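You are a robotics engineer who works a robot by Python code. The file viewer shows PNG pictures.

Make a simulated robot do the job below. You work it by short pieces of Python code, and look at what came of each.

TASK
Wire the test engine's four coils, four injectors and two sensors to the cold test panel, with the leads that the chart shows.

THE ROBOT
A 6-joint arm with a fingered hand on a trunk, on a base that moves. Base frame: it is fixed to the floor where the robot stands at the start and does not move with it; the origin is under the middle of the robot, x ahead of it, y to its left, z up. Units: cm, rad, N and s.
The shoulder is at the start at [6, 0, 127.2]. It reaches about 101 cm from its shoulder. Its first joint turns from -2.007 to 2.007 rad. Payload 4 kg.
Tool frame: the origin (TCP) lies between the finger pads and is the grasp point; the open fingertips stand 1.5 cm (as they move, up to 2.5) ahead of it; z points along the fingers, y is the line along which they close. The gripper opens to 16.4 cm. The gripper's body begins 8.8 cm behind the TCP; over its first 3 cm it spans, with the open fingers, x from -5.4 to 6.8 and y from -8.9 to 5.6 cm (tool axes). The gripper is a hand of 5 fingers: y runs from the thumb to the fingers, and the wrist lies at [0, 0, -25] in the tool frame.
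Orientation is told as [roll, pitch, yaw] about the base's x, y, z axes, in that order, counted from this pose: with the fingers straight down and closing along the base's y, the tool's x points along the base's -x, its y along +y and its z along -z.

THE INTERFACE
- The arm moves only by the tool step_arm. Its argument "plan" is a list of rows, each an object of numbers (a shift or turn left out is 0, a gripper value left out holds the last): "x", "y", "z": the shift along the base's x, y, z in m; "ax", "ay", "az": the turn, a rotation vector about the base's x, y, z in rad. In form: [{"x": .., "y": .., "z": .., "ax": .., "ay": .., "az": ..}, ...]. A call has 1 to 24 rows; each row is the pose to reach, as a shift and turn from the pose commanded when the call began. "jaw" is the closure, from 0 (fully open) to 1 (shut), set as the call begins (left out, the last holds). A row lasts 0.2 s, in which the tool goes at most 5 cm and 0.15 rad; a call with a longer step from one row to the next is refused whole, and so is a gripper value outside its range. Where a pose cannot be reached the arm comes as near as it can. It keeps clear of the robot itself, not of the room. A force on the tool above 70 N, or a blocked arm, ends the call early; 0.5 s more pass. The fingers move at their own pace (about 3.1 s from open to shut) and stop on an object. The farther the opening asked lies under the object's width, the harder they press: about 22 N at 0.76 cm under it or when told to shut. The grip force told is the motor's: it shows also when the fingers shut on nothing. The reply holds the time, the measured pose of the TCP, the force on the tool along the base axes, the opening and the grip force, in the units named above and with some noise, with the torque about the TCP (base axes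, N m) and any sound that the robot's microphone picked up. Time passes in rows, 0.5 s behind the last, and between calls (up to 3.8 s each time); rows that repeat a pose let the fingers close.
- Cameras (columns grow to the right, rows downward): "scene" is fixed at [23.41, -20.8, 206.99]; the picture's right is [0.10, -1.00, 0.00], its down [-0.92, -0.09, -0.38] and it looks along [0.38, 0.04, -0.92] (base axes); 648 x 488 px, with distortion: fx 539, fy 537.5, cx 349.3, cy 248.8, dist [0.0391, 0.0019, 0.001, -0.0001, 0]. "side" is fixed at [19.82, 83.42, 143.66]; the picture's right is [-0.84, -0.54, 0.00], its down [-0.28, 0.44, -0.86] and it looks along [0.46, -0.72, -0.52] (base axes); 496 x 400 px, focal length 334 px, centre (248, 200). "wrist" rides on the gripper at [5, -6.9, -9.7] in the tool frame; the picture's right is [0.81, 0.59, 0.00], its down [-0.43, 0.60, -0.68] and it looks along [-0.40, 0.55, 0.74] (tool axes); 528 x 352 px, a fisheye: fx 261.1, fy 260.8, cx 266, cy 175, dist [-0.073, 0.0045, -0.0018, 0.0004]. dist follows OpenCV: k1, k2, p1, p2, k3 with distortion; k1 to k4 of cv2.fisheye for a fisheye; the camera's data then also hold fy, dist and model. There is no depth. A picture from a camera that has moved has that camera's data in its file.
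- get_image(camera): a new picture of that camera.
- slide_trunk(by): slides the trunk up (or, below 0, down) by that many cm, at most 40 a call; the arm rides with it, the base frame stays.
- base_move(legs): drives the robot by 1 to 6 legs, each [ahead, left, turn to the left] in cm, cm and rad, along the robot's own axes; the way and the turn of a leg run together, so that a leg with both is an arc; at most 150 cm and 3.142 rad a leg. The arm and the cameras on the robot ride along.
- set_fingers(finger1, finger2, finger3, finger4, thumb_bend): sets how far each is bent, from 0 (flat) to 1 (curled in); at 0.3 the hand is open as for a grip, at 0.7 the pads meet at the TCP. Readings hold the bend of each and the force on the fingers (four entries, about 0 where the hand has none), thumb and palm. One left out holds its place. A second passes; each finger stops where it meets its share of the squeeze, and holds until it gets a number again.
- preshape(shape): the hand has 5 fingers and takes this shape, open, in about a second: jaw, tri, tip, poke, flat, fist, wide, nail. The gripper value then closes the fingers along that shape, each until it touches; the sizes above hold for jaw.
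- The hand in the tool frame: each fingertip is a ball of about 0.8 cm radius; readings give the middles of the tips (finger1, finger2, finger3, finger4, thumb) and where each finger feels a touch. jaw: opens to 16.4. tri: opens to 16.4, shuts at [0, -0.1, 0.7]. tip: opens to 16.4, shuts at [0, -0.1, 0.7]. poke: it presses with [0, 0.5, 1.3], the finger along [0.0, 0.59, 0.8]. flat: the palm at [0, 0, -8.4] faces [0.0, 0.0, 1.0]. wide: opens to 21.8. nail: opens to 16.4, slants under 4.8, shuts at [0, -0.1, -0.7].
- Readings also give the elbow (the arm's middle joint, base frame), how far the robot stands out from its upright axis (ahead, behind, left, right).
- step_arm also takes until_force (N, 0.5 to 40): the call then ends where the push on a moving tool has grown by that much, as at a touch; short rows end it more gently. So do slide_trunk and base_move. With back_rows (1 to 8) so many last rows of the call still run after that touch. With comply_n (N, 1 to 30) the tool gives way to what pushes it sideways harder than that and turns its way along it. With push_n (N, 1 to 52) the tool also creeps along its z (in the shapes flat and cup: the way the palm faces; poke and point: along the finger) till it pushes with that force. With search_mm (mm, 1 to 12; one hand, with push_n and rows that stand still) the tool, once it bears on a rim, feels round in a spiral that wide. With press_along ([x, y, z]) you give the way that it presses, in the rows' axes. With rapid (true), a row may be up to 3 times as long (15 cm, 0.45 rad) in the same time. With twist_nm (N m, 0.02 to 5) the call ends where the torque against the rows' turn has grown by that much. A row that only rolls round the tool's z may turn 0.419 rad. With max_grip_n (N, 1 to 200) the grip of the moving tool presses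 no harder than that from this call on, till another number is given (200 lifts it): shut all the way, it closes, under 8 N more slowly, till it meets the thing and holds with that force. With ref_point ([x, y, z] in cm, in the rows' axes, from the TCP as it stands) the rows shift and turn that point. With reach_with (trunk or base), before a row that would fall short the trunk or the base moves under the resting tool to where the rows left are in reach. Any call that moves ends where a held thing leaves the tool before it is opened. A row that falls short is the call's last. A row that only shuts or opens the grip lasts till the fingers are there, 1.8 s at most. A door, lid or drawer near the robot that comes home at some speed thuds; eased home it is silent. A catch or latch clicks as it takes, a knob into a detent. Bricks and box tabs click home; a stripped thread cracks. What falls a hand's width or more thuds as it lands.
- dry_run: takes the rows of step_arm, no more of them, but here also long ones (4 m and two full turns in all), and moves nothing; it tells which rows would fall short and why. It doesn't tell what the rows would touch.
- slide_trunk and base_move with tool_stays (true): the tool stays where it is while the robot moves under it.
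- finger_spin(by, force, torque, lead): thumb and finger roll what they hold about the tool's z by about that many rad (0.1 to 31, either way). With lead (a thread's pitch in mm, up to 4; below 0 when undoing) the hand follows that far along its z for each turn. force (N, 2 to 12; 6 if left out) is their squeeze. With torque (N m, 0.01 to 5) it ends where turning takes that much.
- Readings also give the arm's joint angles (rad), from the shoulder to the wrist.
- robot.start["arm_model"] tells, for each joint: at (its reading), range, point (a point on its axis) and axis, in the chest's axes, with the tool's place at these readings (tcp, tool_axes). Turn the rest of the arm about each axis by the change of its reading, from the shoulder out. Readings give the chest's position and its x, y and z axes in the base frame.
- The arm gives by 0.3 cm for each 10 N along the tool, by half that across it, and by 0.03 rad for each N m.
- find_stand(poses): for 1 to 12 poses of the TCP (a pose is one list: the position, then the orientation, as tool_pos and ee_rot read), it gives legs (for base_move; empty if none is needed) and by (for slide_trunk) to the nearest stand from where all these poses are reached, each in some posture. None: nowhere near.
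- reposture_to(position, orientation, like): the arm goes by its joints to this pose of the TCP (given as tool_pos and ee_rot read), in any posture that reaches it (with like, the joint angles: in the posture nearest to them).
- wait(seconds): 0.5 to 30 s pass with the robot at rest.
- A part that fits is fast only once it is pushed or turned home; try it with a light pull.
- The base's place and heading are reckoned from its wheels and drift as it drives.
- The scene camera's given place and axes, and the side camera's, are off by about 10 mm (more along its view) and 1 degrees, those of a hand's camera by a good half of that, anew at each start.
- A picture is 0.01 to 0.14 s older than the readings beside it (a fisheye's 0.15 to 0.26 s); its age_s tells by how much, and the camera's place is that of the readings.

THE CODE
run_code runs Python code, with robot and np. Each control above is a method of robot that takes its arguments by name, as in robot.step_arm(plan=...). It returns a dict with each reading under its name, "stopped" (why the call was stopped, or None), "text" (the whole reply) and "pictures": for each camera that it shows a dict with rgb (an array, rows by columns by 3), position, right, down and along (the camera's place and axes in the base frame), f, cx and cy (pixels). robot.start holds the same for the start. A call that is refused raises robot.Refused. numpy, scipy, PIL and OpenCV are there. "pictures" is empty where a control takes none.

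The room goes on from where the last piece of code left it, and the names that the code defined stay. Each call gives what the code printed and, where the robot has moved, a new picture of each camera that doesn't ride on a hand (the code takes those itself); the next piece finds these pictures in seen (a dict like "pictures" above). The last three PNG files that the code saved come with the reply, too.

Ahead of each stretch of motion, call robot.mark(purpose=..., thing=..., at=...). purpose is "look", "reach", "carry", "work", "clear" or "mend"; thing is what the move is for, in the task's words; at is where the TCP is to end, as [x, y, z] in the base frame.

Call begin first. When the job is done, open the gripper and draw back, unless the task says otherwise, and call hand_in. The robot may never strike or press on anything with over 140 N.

Request:
begin()

```text
The code runs in /workdir/runs/start0.
clock: 0.0
tool_pos: [42.53, -29.56, 114.57]
ee_rot: [0.0, 0.0, 0.001]
wrist_force: [-0.4, 0.5, -0.7]
ft_torque: [0.01, 0.02, -0.01]
grip_width: 16.4
grip_force: 0.1
shape: jaw
bend: [0.3, 0.3, 0.3, 0.3, 0.3]
finger forces: [0.0, 0.0, 0.1, 0.0, 0.0, 0.1]
fingertips: [[8.44, -2.8, 0.69], [5.25, 7.31, 0.68], [-5.26, 7.29, 0.7], [-8.44, -2.78, 0.71], [-0.03, -9.01, 0.7]]
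joint angles: [0.679, 0.241, 0.0, 1.967, 0.0, 0.934, -2.25]
elbow: [15.34, -7.75, 160.58]
trunk travel left (down, up): [-80.0, 19.0]
robot x, y, heading: [-0.22, 0.15, 0.003]
stands out: [52.3, 30.8, 30.8, 39.4]
chest position: [0.05, -0.02, 127.11]
chest axes: [[1.0, 0.0, -0.0009], [0.0, 1.0, 0.0001], [0.0009, -0.0001, 1.0]]
at 0 s; pictures: scene, side
```

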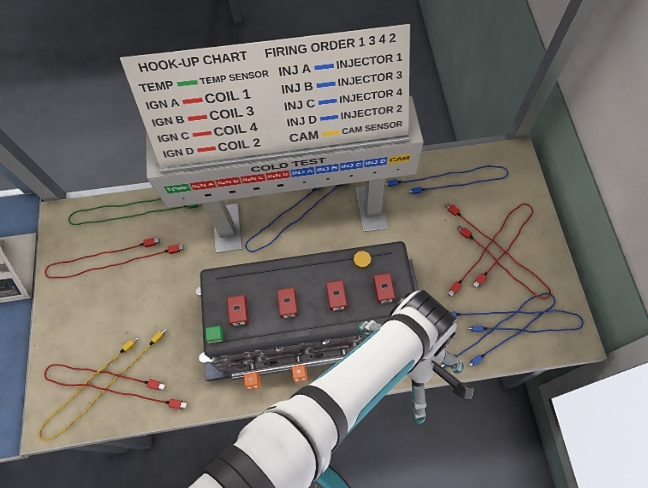

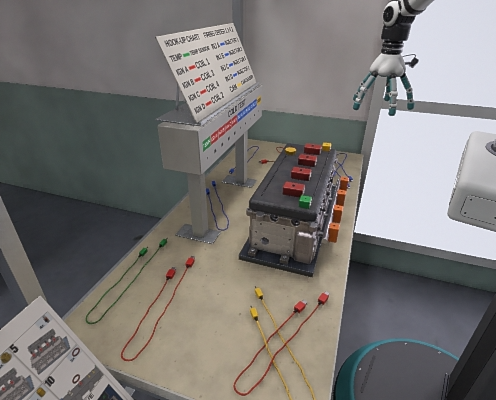

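```python
import numpy as np, cv2, os, json
from PIL import Image
print(robot.start.keys())
for k,v in robot.start.items():
    if k not in('pictures','text'): print(k, v)
for k,p in robot.start['pictures'].items():
    print(k,{a:b for a,b in p.items() if a!='rgb'})
def save(img,name,s=1,box=None):
    im=img
    if box is not None:
        x0,y0,x1,y1=box; im=im[y0:y1,x0:x1]
    if s!=1: im=cv2.resize(im,None,fx=s,fy=s,interpolation=cv2.INTER_CUBIC)
    Image.fromarray(im).save(name)
sc=robot.start['pictures']['scene']; sd=robot.start['pictures']['side']
w=robot.get_image(camera='wrist')
print(w.keys()); 
pw=w['pictures']['wrist']
print({a:b for a,b in pw.items() if a!='rgb'})
save(sc['rgb'],'a.png',2.5)
save(sd['rgb'],'b.png',3)
save(pw['rgb'],'c.png',2.5)
```

```text
dict_keys(['stopped', 'text', 'clock', 'tool_pos', 'ee_rot', 'wrist_force', 'ft_torque', 'grip_width', 'grip_force', 'shape', 'bend', 'finger forces', 'fingertips', 'joint angles', 'elbow', 'trunk travel left (down, up)', 'robot x, y, heading', 'stands out', 'chest position', 'chest axes', 'pictures', 'arm_model'])
stopped None
clock 0.0
tool_pos [42.53, -29.56, 114.57]
ee_rot [0.0, 0.0, 0.001]
wrist_force [-0.4, 0.5, -0.7]
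ft_torque [0.01, 0.02, -0.01]
grip_width 16.4
grip_force 0.1
shape jaw
bend [0.3, 0.3, 0.3, 0.3, 0.3]
finger forces [0.0, 0.0, 0.1, 0.0, 0.0, 0.1]
fingertips [[8.44, -2.8, 0.69], [5.25, 7.31, 0.68], [-5.26, 7.29, 0.7], [-8.44, -2.78, 0.71], [-0.03, -9.01, 0.7]]
joint angles [0.679, 0.241, 0.0, 1.967, 0.0, 0.934, -2.25]
elbow [15.34, -7.75, 160.58]
trunk travel left (down, up) [-80.0, 19.0]
robot x, y, heading [-0.22, 0.15, 0.003]
stands out [52.3, 30.8, 30.8, 39.4]
chest position [0.05, -0.02, 127.11]
chest axes [[1.0, 0.0, -0.0009], [0.0, 1.0, 0.0001], [0.0009, -0.0001, 1.0]]
arm_model {'at': [0.67963, 0.23998, 0.0, 1.96716, -0.00017, 0.93445, -2.25043], 'range': [[-1.95477, 1.95477], [-0.31416, 2.70526], [0.0, 0.0], [0.03491, 2.56563], [-2.86234, 2.86234], [-1.41372, 1.41372], [-3.00197, 3.00197]], 'point': [[5.9, 0.02, -9.96], [5.89, 0.02, 0.04], [7.84, -1.56, 10.32], [15.33, -7.63, 33.39], [25.22, -15.62, 28.84], [42.43, -29.52, 12.52], [42.44, -29.52, 5.52]], 'axis': [[0.0009, -0.0001, -1.0], [0.6285, 0.7778, 0.0004], [0.0, 0.0, 0.0], [0.6285, 0.7778, 0.0004], [0.6261, -0.5056, -0.5937], [0.6284, 0.7778, 0.0004], [0.0009, -0.0002, -1.0]], 'slides': [False, False, False, False, False, False, False], 'tcp': [42.46, -29.53, -12.48], 'tool_axes': [[-1.0, 0.0, -0.0009], [0.0, 1.0, -0.0002], [0.0009, -0.0002, -1.0]]}
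scene {'position': array([ 23.41, -20.8 , 206.99]), 'right': array([ 0.0954, -0.9954,  0.    ]), 'down': array([-0.9192, -0.0881, -0.3839]), 'along': array([ 0.3821,  0.0366, -0.9234]), 'f': 539.0, 'cx': 349.3, 'cy': 248.8, 'fy': 537.5, 'dist': array([ 0.0391,  0.0019,  0.001 , -0.0001,  0.    ]), 'model': 'radial', 'age_s': 0.103}
wrist {'position': array([ 37.63, -36.66, 124.15]), 'right': array([-8.086e-01,  5.883e-01,  2.000e-04]), 'down': array([0.4327, 0.5946, 0.6777]), 'along': array([ 0.3986,  0.5481, -0.7353]), 'f': 261.1, 'cx': 266.0, 'cy': 175.0, 'fy': 260.8, 'dist': array([-0.073 ,  0.0045, -0.0018,  0.0004]), 'model': 'fisheye', 'age_s': 0.165}
side {'position': array([ 19.82,  83.42, 143.66]), 'right': array([-0.843 , -0.5379,  0.    ]), 'down': array([-0.2785,  0.4365, -0.8555]), 'along': array([ 0.4602, -0.7212, -0.5178]), 'f': 334.2, 'cx': 248.0, 'cy': 200.0, 'age_s': 0.103}
dict_keys(['stopped', 'text', 'taken', 'pictures'])
{'position': array([ 37.63, -36.66, 124.15]), 'right': array([-8.086e-01,  5.883e-01,  2.000e-04]), 'down': array([0.4327, 0.5946, 0.6777]), 'along': array([ 0.3986,  0.5481, -0.7353]), 'f': 261.1, 'cx': 266.0, 'cy': 175.0, 'fy': 260.8, 'dist': array([-0.073 ,  0.0045, -0.0018,  0.0004]), 'model': 'fisheye', 'age_s': 0.165}
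at 0 s; pictures: a.png, b.png, c.png
```

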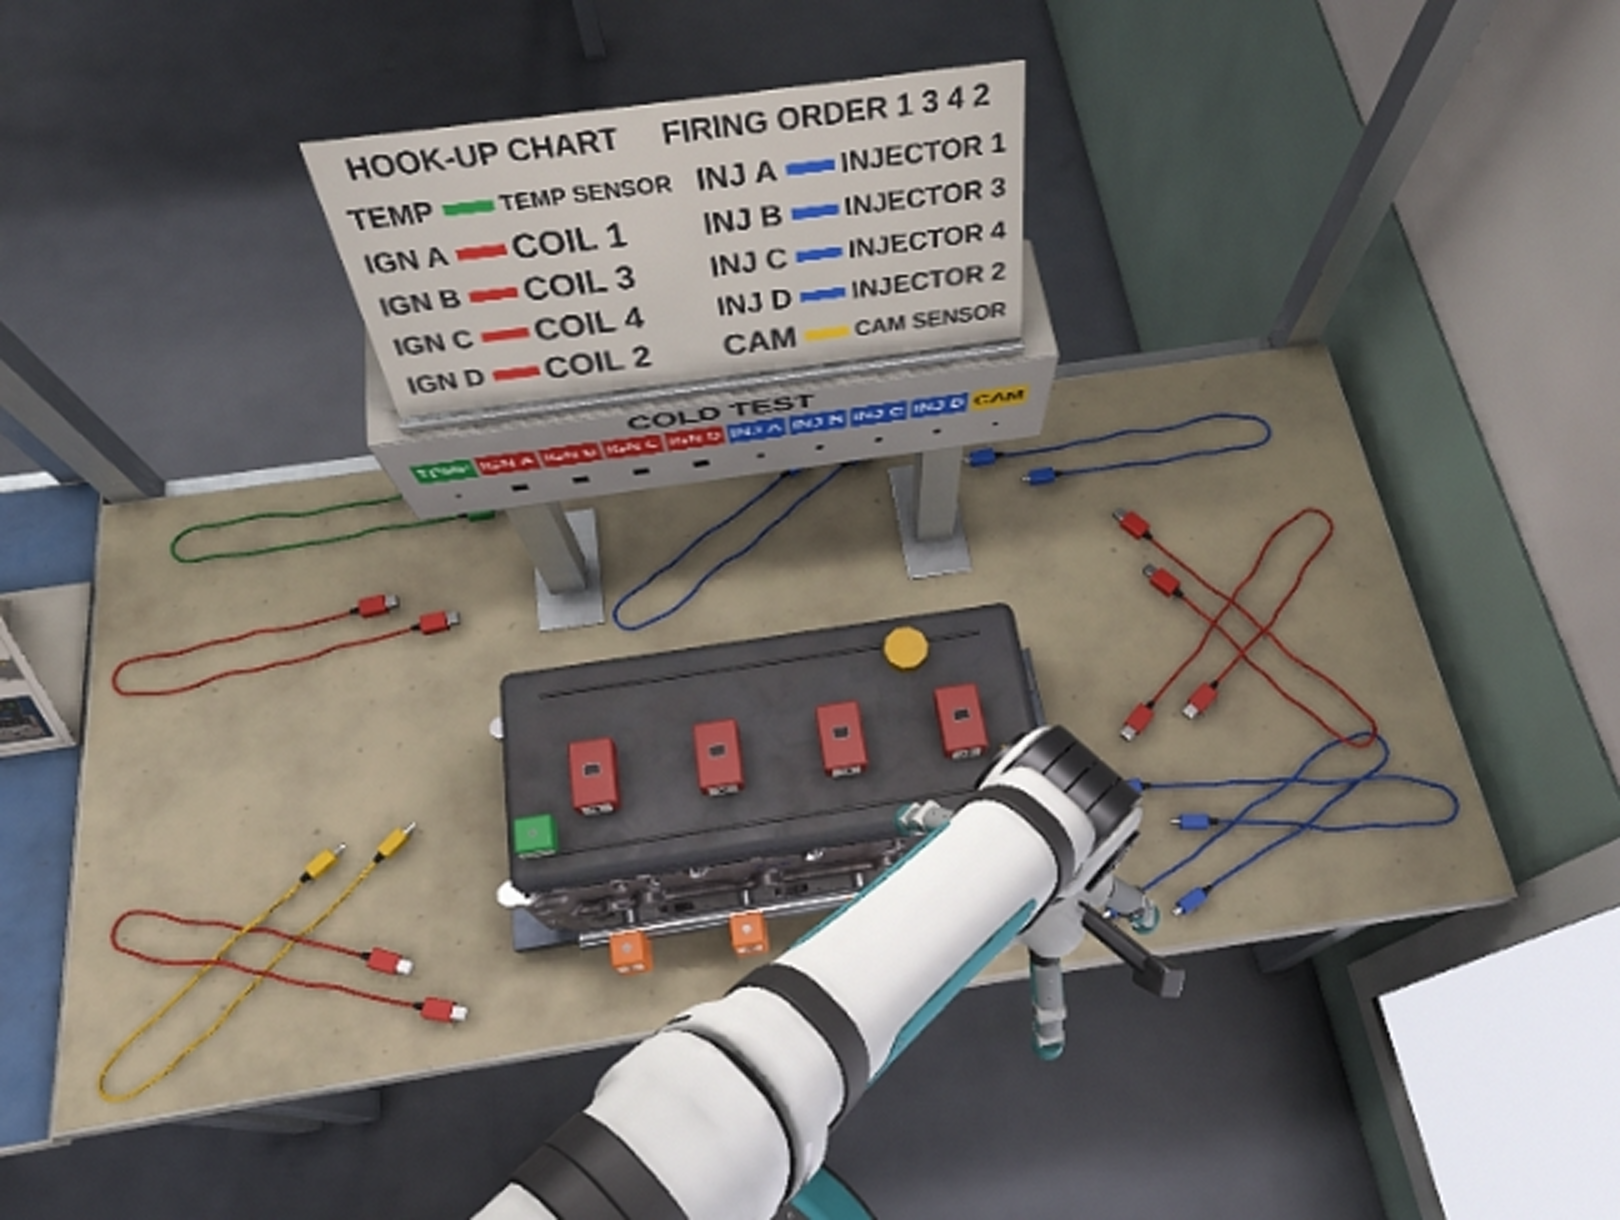

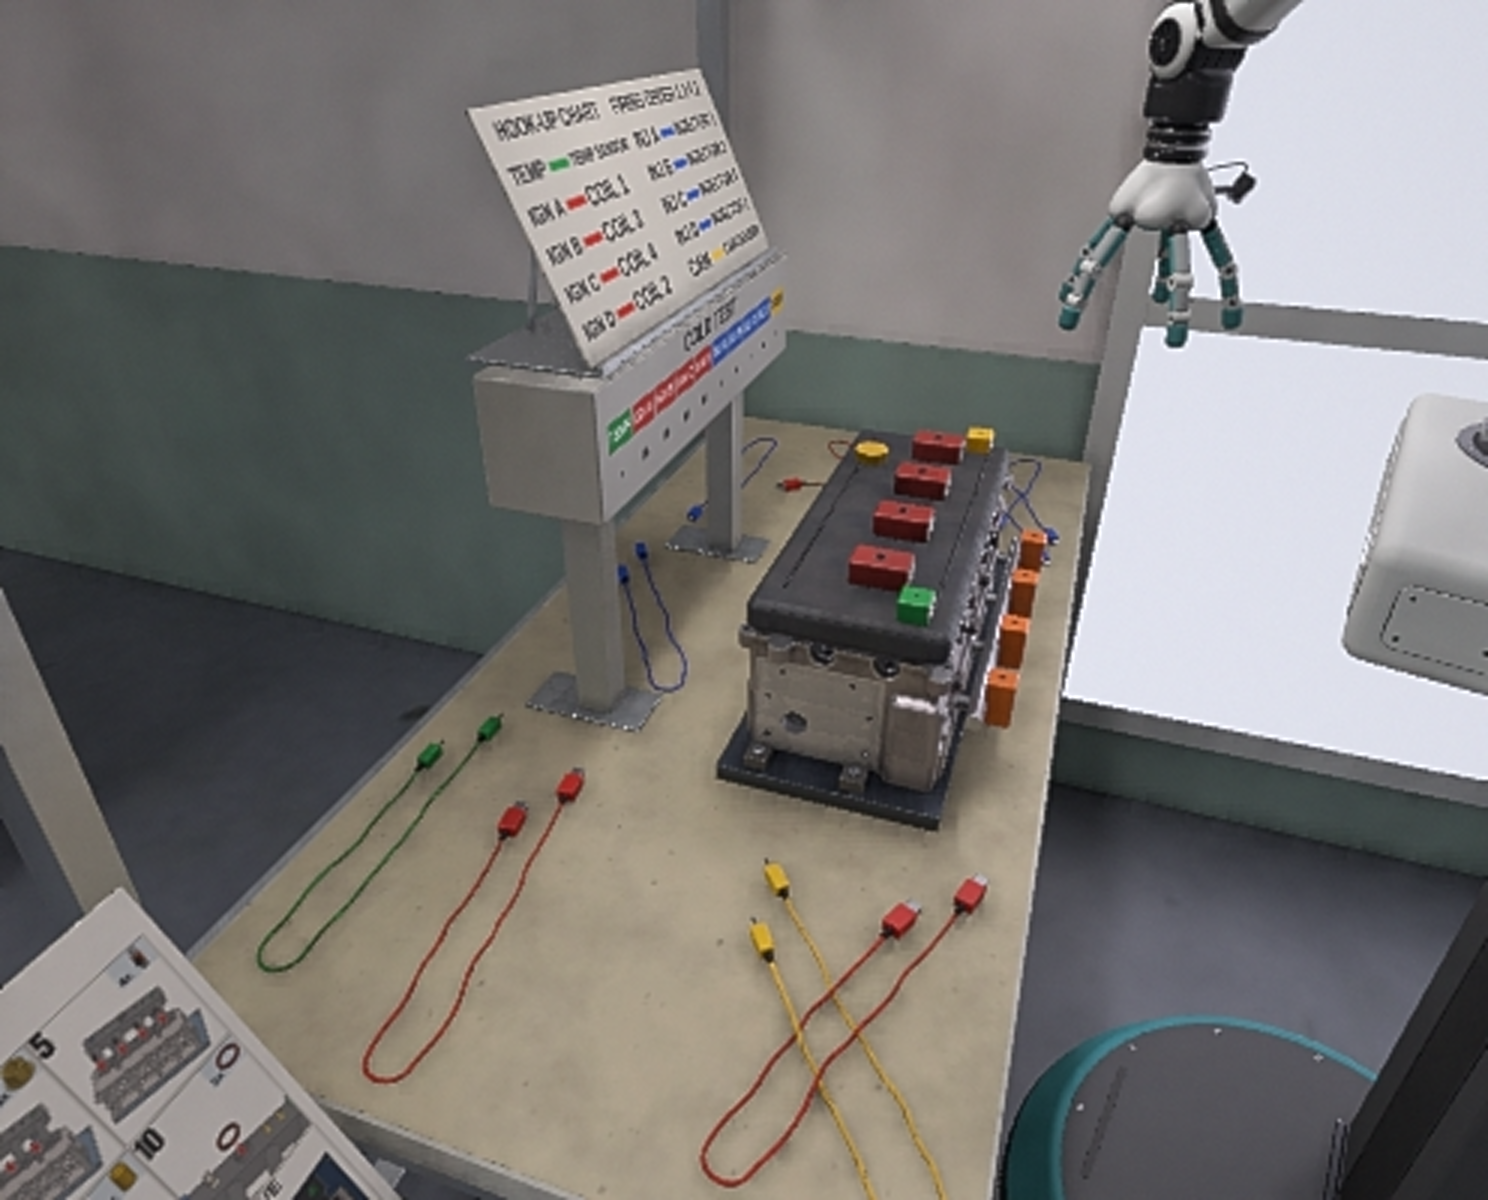

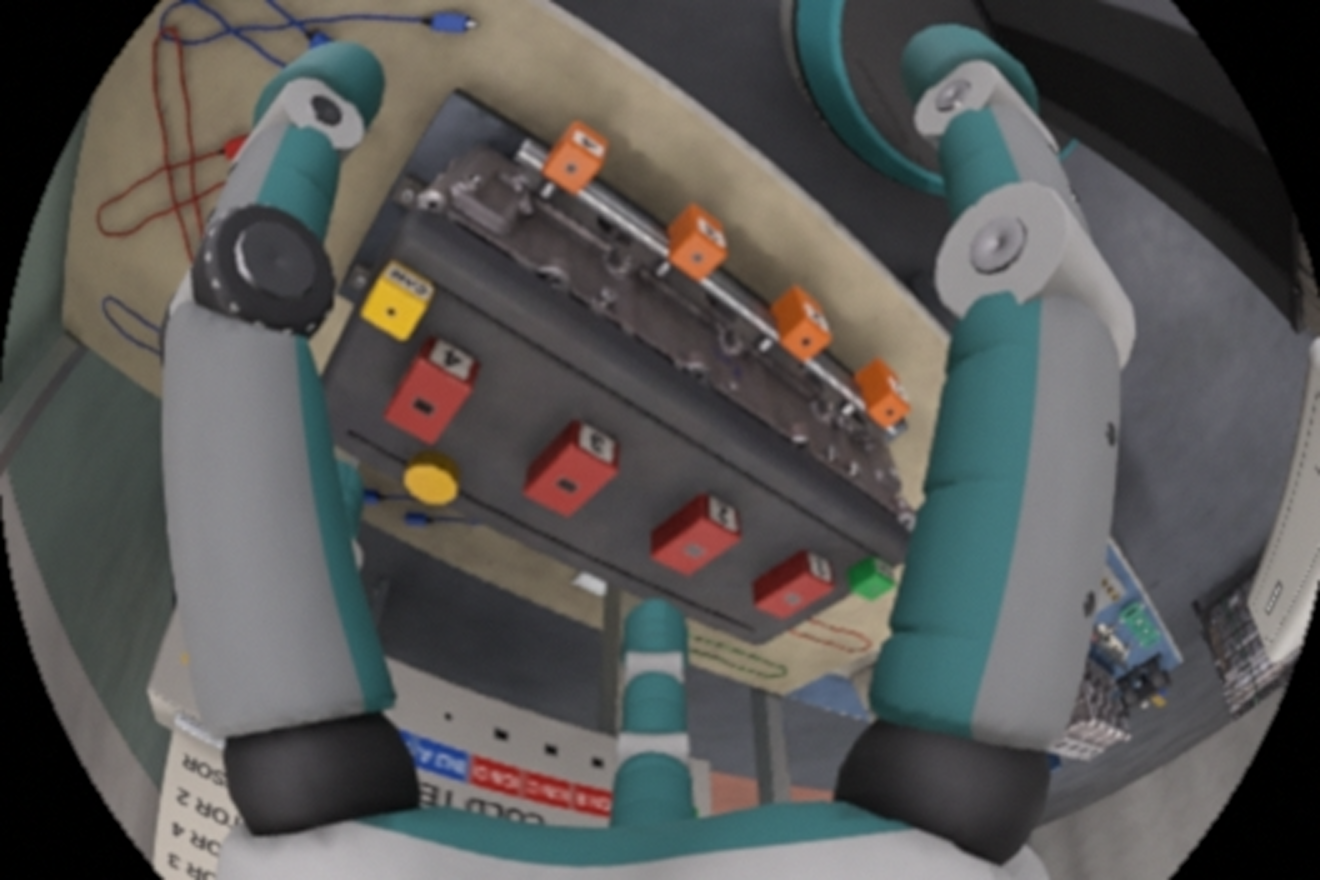

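```python
import time
def grab(cam,n=8):
    ims=[];p=None
    for i in range(n):
        p=robot.get_image(camera=cam)['pictures'][cam]; ims.append(p['rgb'].astype(np.float32))
    q=dict(p); q['rgb']=np.clip(np.mean(ims,0)+.5,0,255).astype(np.uint8); q['f32']=np.mean(ims,0); q['sd']=float(np.std(ims,0).mean())
    return q
t=time.time()
S0=grab('scene'); D0=grab('side'); W0=grab('wrist')
print(time.time()-t, S0['sd'],D0['sd'],W0['sd'])
save(S0['rgb'],'a.png',6,(30,180,230,450))
save(S0['rgb'],'b.png',6,(370,150,610,390))
save(D0['rgb'],'c.png',6,(70,220,350,400))
```

```text
15.999012231826782 0.6907614469528198 0.6912935972213745 4.296675682067871
at 0 s; pictures: a.png, b.png, c.png
```

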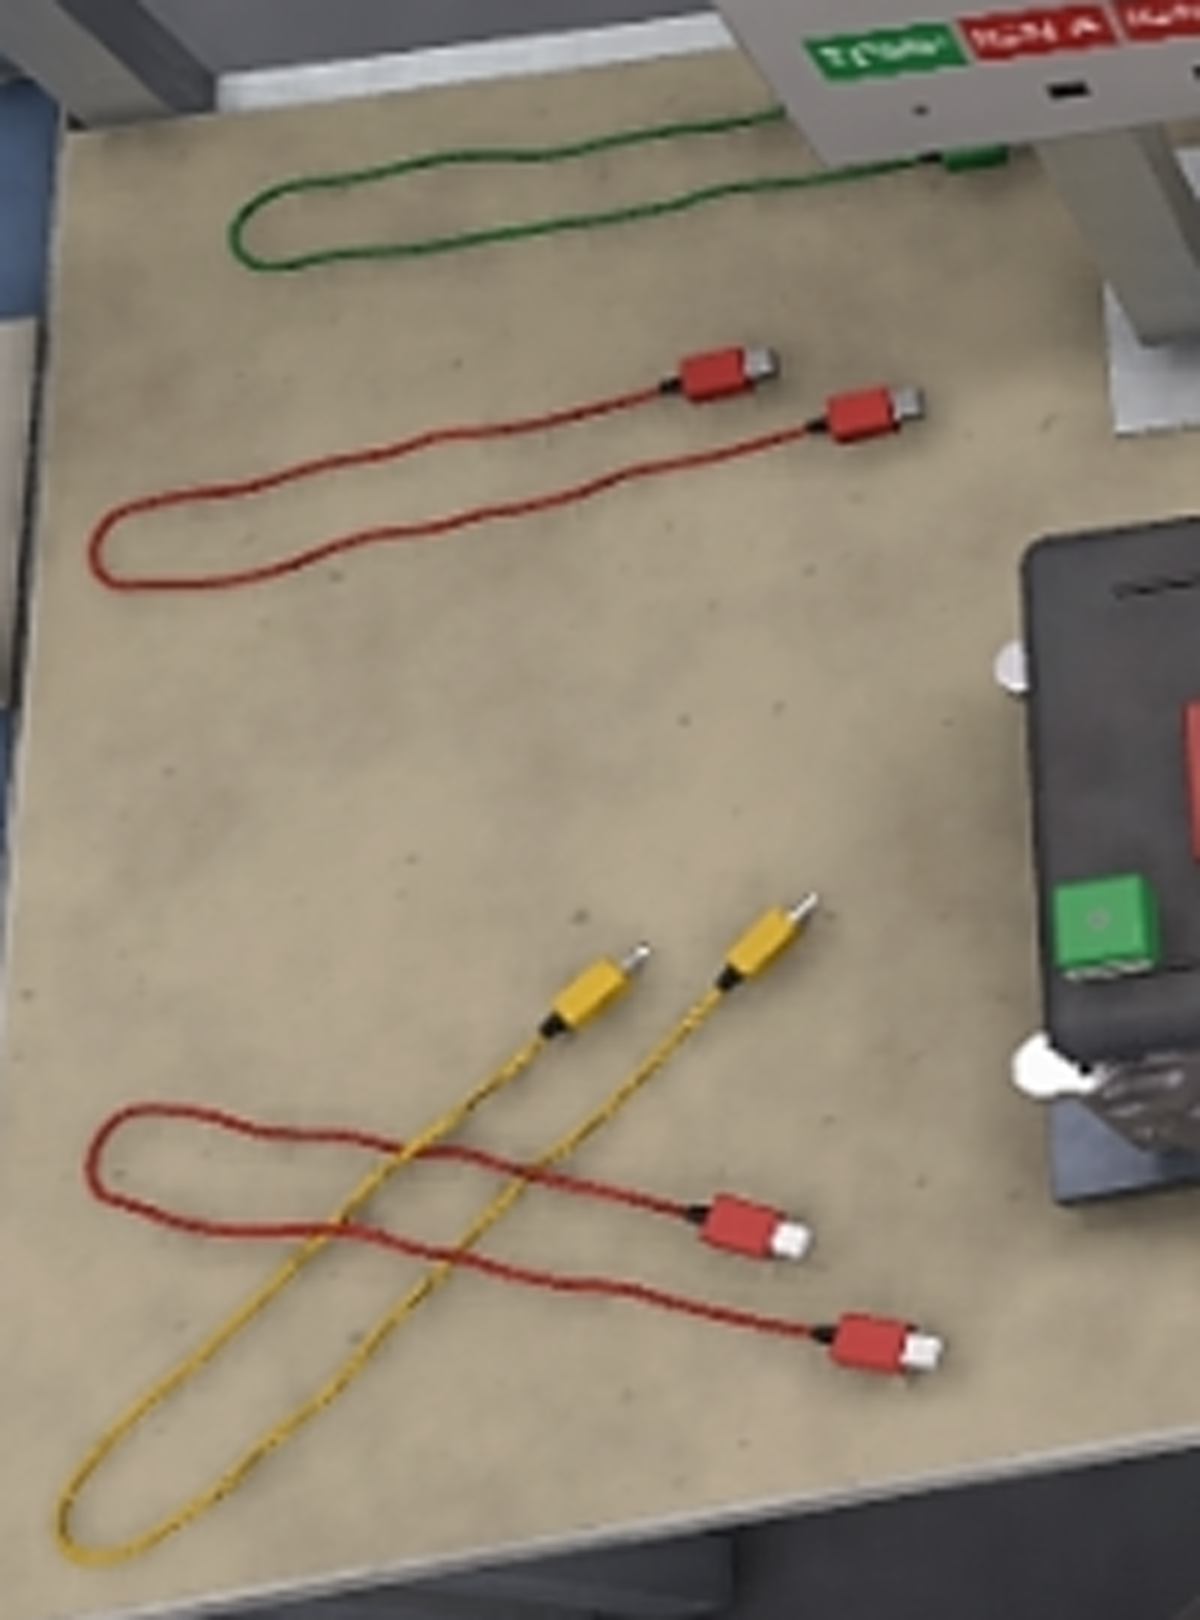

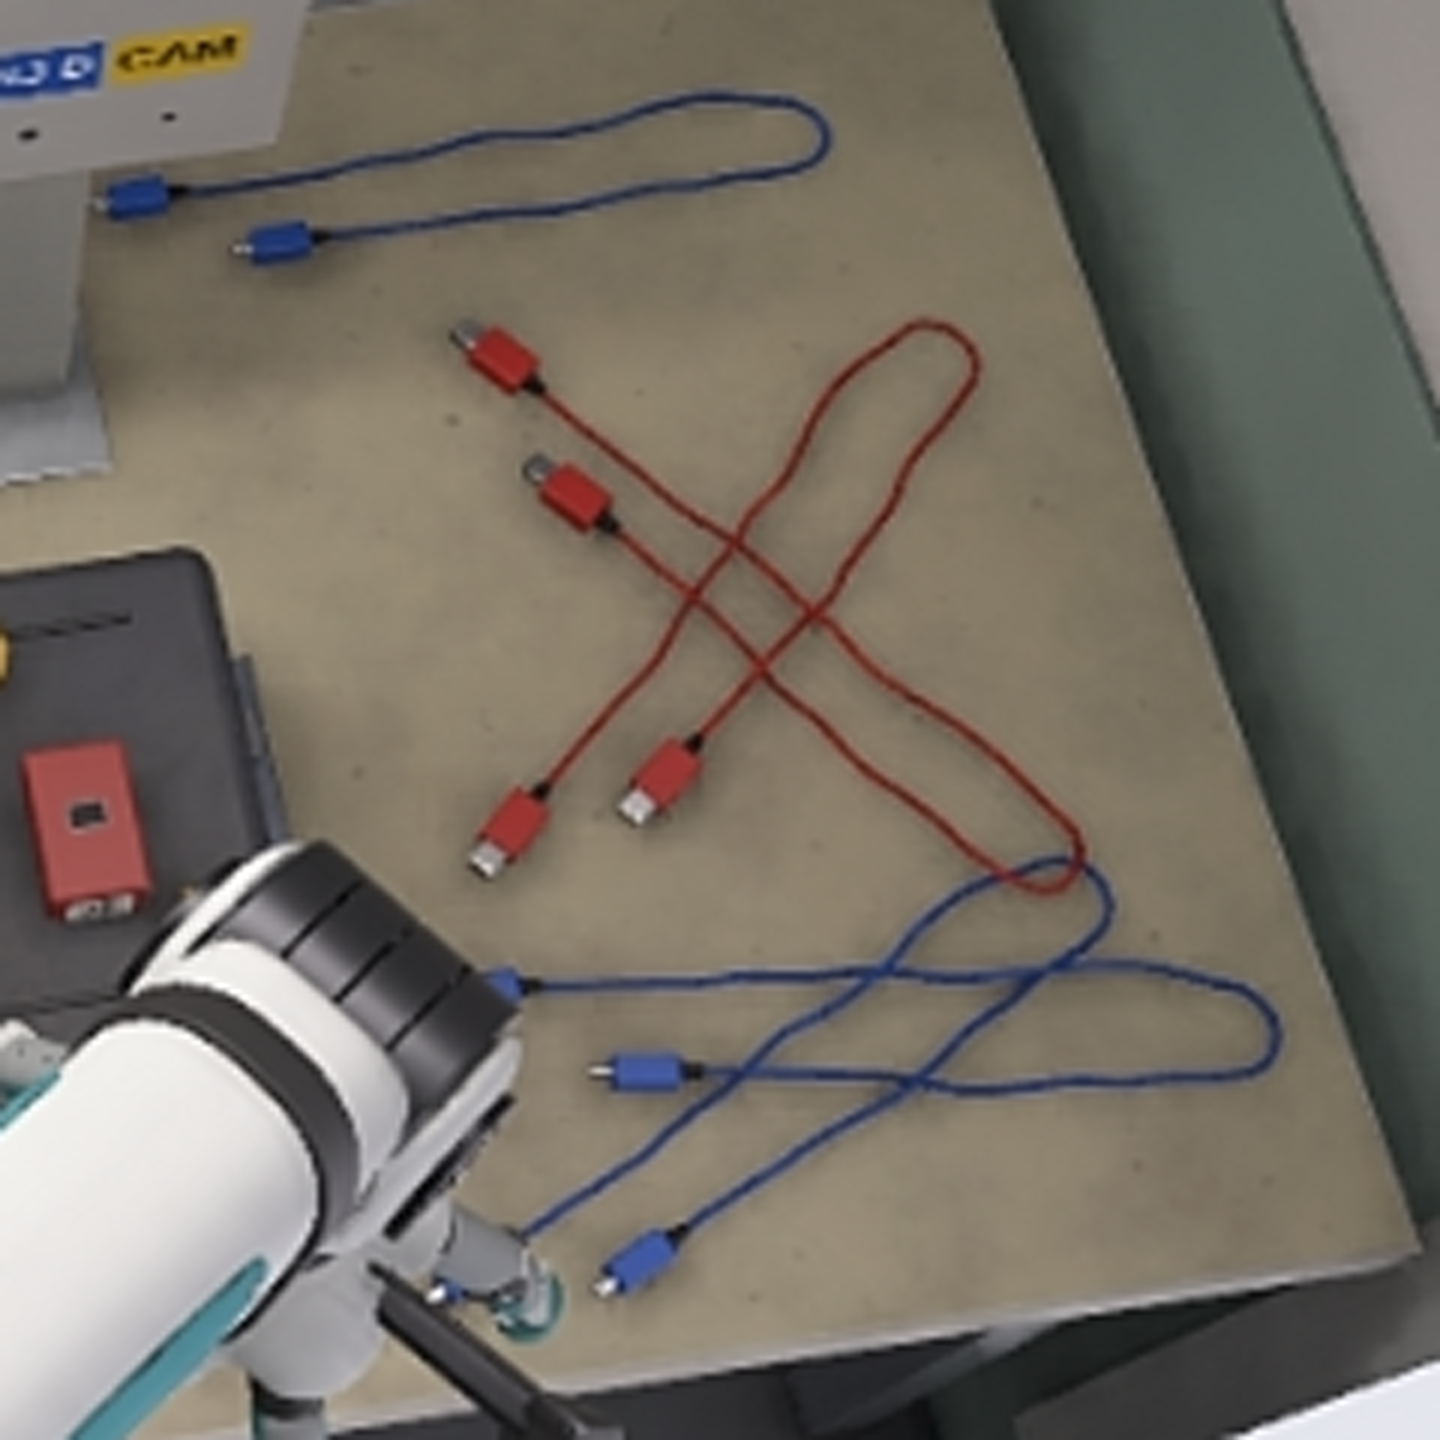

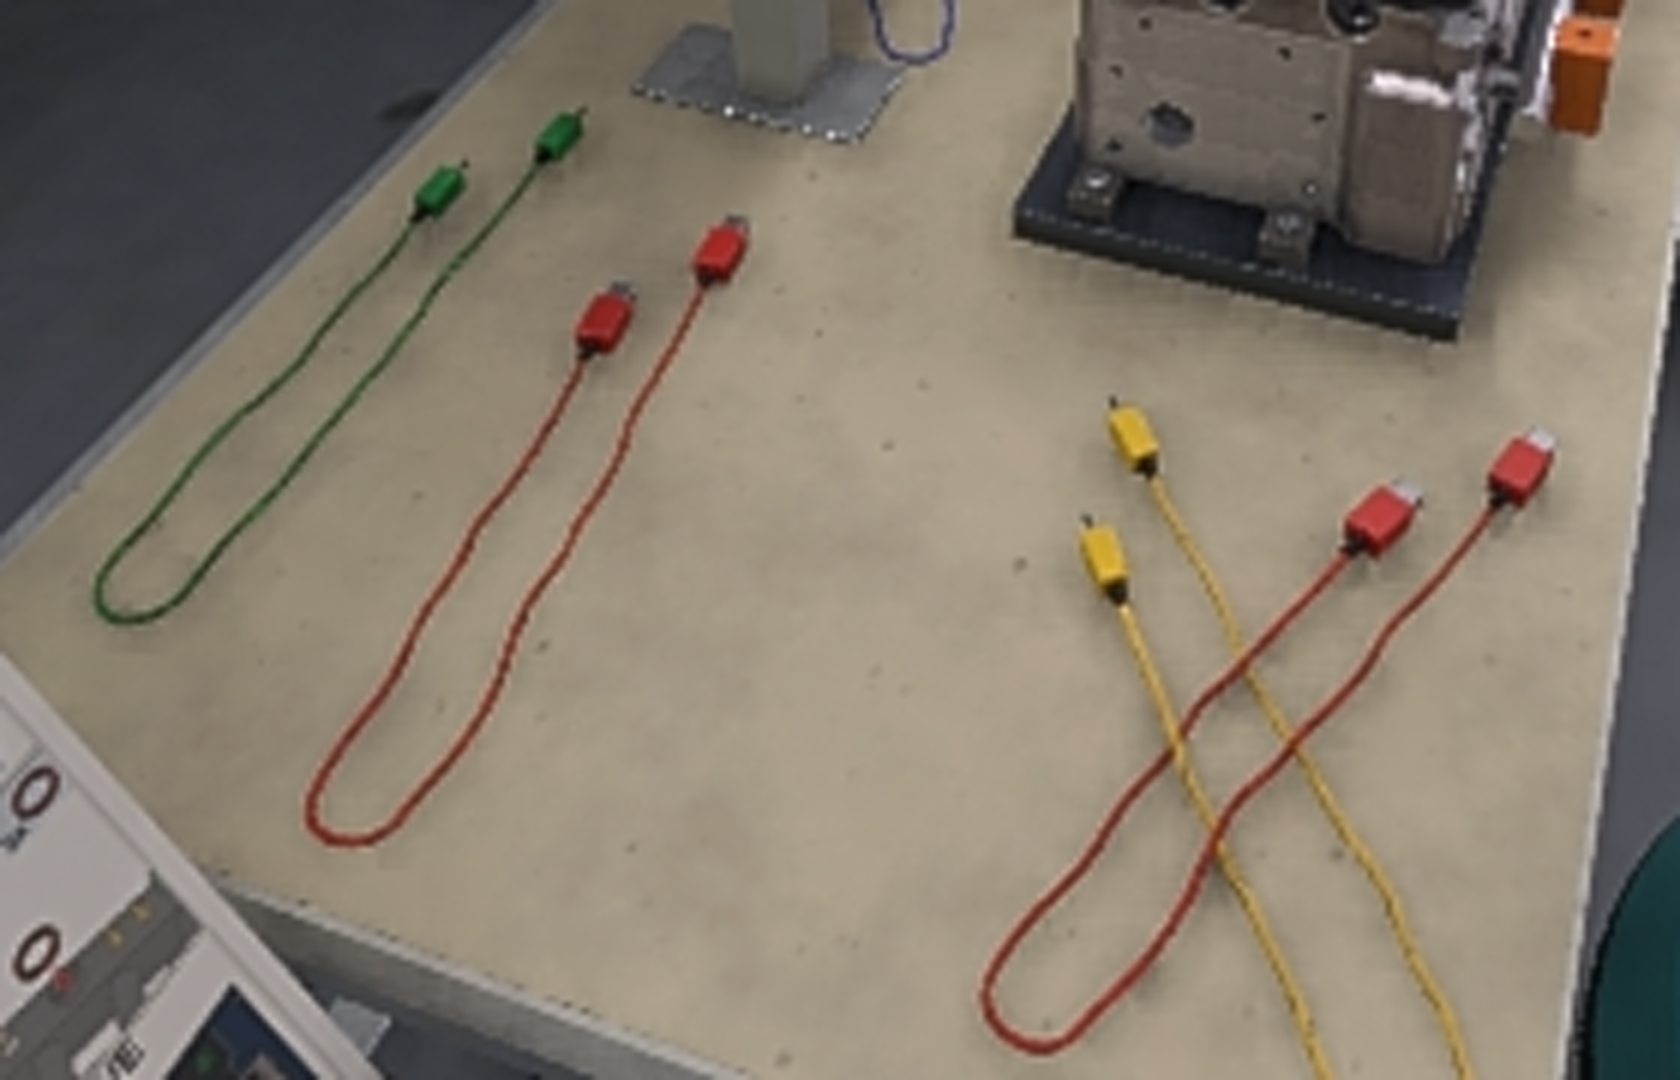

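```python
from scipy.spatial.transform import Rotation as Rot
from scipy.optimize import least_squares
np.set_printoptions(precision=2,suppress=True,linewidth=160)
def camR(c):
    M=np.array([c['right'],c['down'],c['along']],float)
    u,s,vt=np.linalg.svd(M); return u@vt   # rows
def proj(c,P):
    P=np.atleast_2d(np.array(P,float)); X=(P-c['position'])@camR(c).T
    f=c['f']; fy=c.get('fy',f); m=c.get('model')
    if m=='fisheye':
        r=np.hypot(X[:,0],X[:,1]); th=np.arctan2(r,X[:,2]); k=c['dist']
        td=th*(1+k[0]*th**2+k[1]*th**4+k[2]*th**6+k[3]*th**8)
        x=X[:,0]/np.maximum(r,1e-9)*td; y=X[:,1]/np.maximum(r,1e-9)*td
    else:
        x=X[:,0]/X[:,2]; y=X[:,1]/X[:,2]
        if m=='radial':
            k1,k2,p1,p2,k3=c['dist']; r2=x*x+y*y; g=1+k1*r2+k2*r2**2+k3*r2**3
            x,y=x*g+2*p1*x*y+p2*(r2+2*x*x), y*g+p1*(r2+2*y*y)+2*p2*x*y
    return np.stack([f*x+c['cx'],fy*y+c['cy']],1)
def ray(c,uv):
    uv=np.atleast_2d(np.array(uv,float)); f=c['f']; fy=c.get('fy',f); m=c.get('model')
    x=(uv[:,0]-c['cx'])/f; y=(uv[:,1]-c['cy'])/fy
    if m=='fisheye':
        td=np.hypot(x,y); th=td.copy(); k=c['dist']
        for i in range(30): th=td/(1+k[0]*th**2+k[1]*th**4+k[2]*th**6+k[3]*th**8)
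        s=np.sin(th)/np.maximum(td,1e-9); d=np.stack([x*s,y*s,np.cos(th)],1)
    else:
        if m=='radial':
            k1,k2,p1,p2,k3=c['dist']; xd,yd=x.copy(),y.copy()
            for i in range(20):
                r2=x*x+y*y; g=1+k1*r2+k2*r2**2+k3*r2**3
                x,y=(xd-2*p1*x*y-p2*(r2+2*x*x))/g,(yd-p1*(r2+2*y*y)-2*p2*x*y)/g
        d=np.stack([x,y,np.ones_like(x)],1); d/=np.linalg.norm(d,axis=1)[:,None]
    return d@camR(c)
def onplane(c,uv,z,n=(0,0,1)):
    n=np.array(n,float); d=ray(c,uv); t=(z-np.dot(c['position'],n))/(d@n); return np.squeeze(c['position']+d*t[:,None])
def tri(obs):
    A=np.zeros((3,3)); b=np.zeros(3)
    for c,uv in obs:
        d=ray(c,uv)[0]; M=np.eye(3)-np.outer(d,d); A+=M; b+=M@c['position']
    P=np.linalg.solve(A,b); return P,[ (proj(c,P)[0]-uv).round(1).tolist() for c,uv in obs]
def zoom(c,box,s,name,pts=None,grid=10,gain=1.0,rot=False):
    x0,y0,x1,y1=box; src=c['rgb'] if isinstance(c,dict) else c
    im=cv2.resize(src[y0:y1,x0:x1],None,fx=s,fy=s,interpolation=cv2.INTER_CUBIC)
    if gain!=1: im=np.clip(im.astype(float)*gain,0,255).astype(np.uint8)
    im=np.ascontiguousarray(im)
    if grid:
        for x in range((x0+grid-1)//grid*grid,x1,grid):
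            X=int((x-x0+.5)*s); cv2.line(im,(X,0),(X,8),(255,255,0),1); cv2.putText(im,str(x),(X-12,20),0,.4,(255,255,0),1)
        for y in range((y0+grid-1)//grid*grid,y1,grid):
            Y=int((y-y0+.5)*s); cv2.line(im,(0,Y),(8,Y),(255,255,0),1); cv2.putText(im,str(y),(10,Y+4),0,.4,(255,255,0),1)
    if pts is not None:
        for p in np.atleast_2d(pts):
            if np.all(np.isfinite(p)) and np.abs(p).max()<3000: cv2.drawMarker(im,(int((p[0]-x0+.5)*s),int((p[1]-y0+.5)*s)),(0,255,255),0,7,1)
    if name: Image.fromarray(im).save(name)
    return im
zoom(S0,(160,140,430,400),6,'a.png')
zoom(D0,(180,80,370,280),8,'b.png')
zoom(W0,(130,30,390,330),5,'c.png')
```

```text
at 0 s; pictures: a.png, b.png, c.png
```

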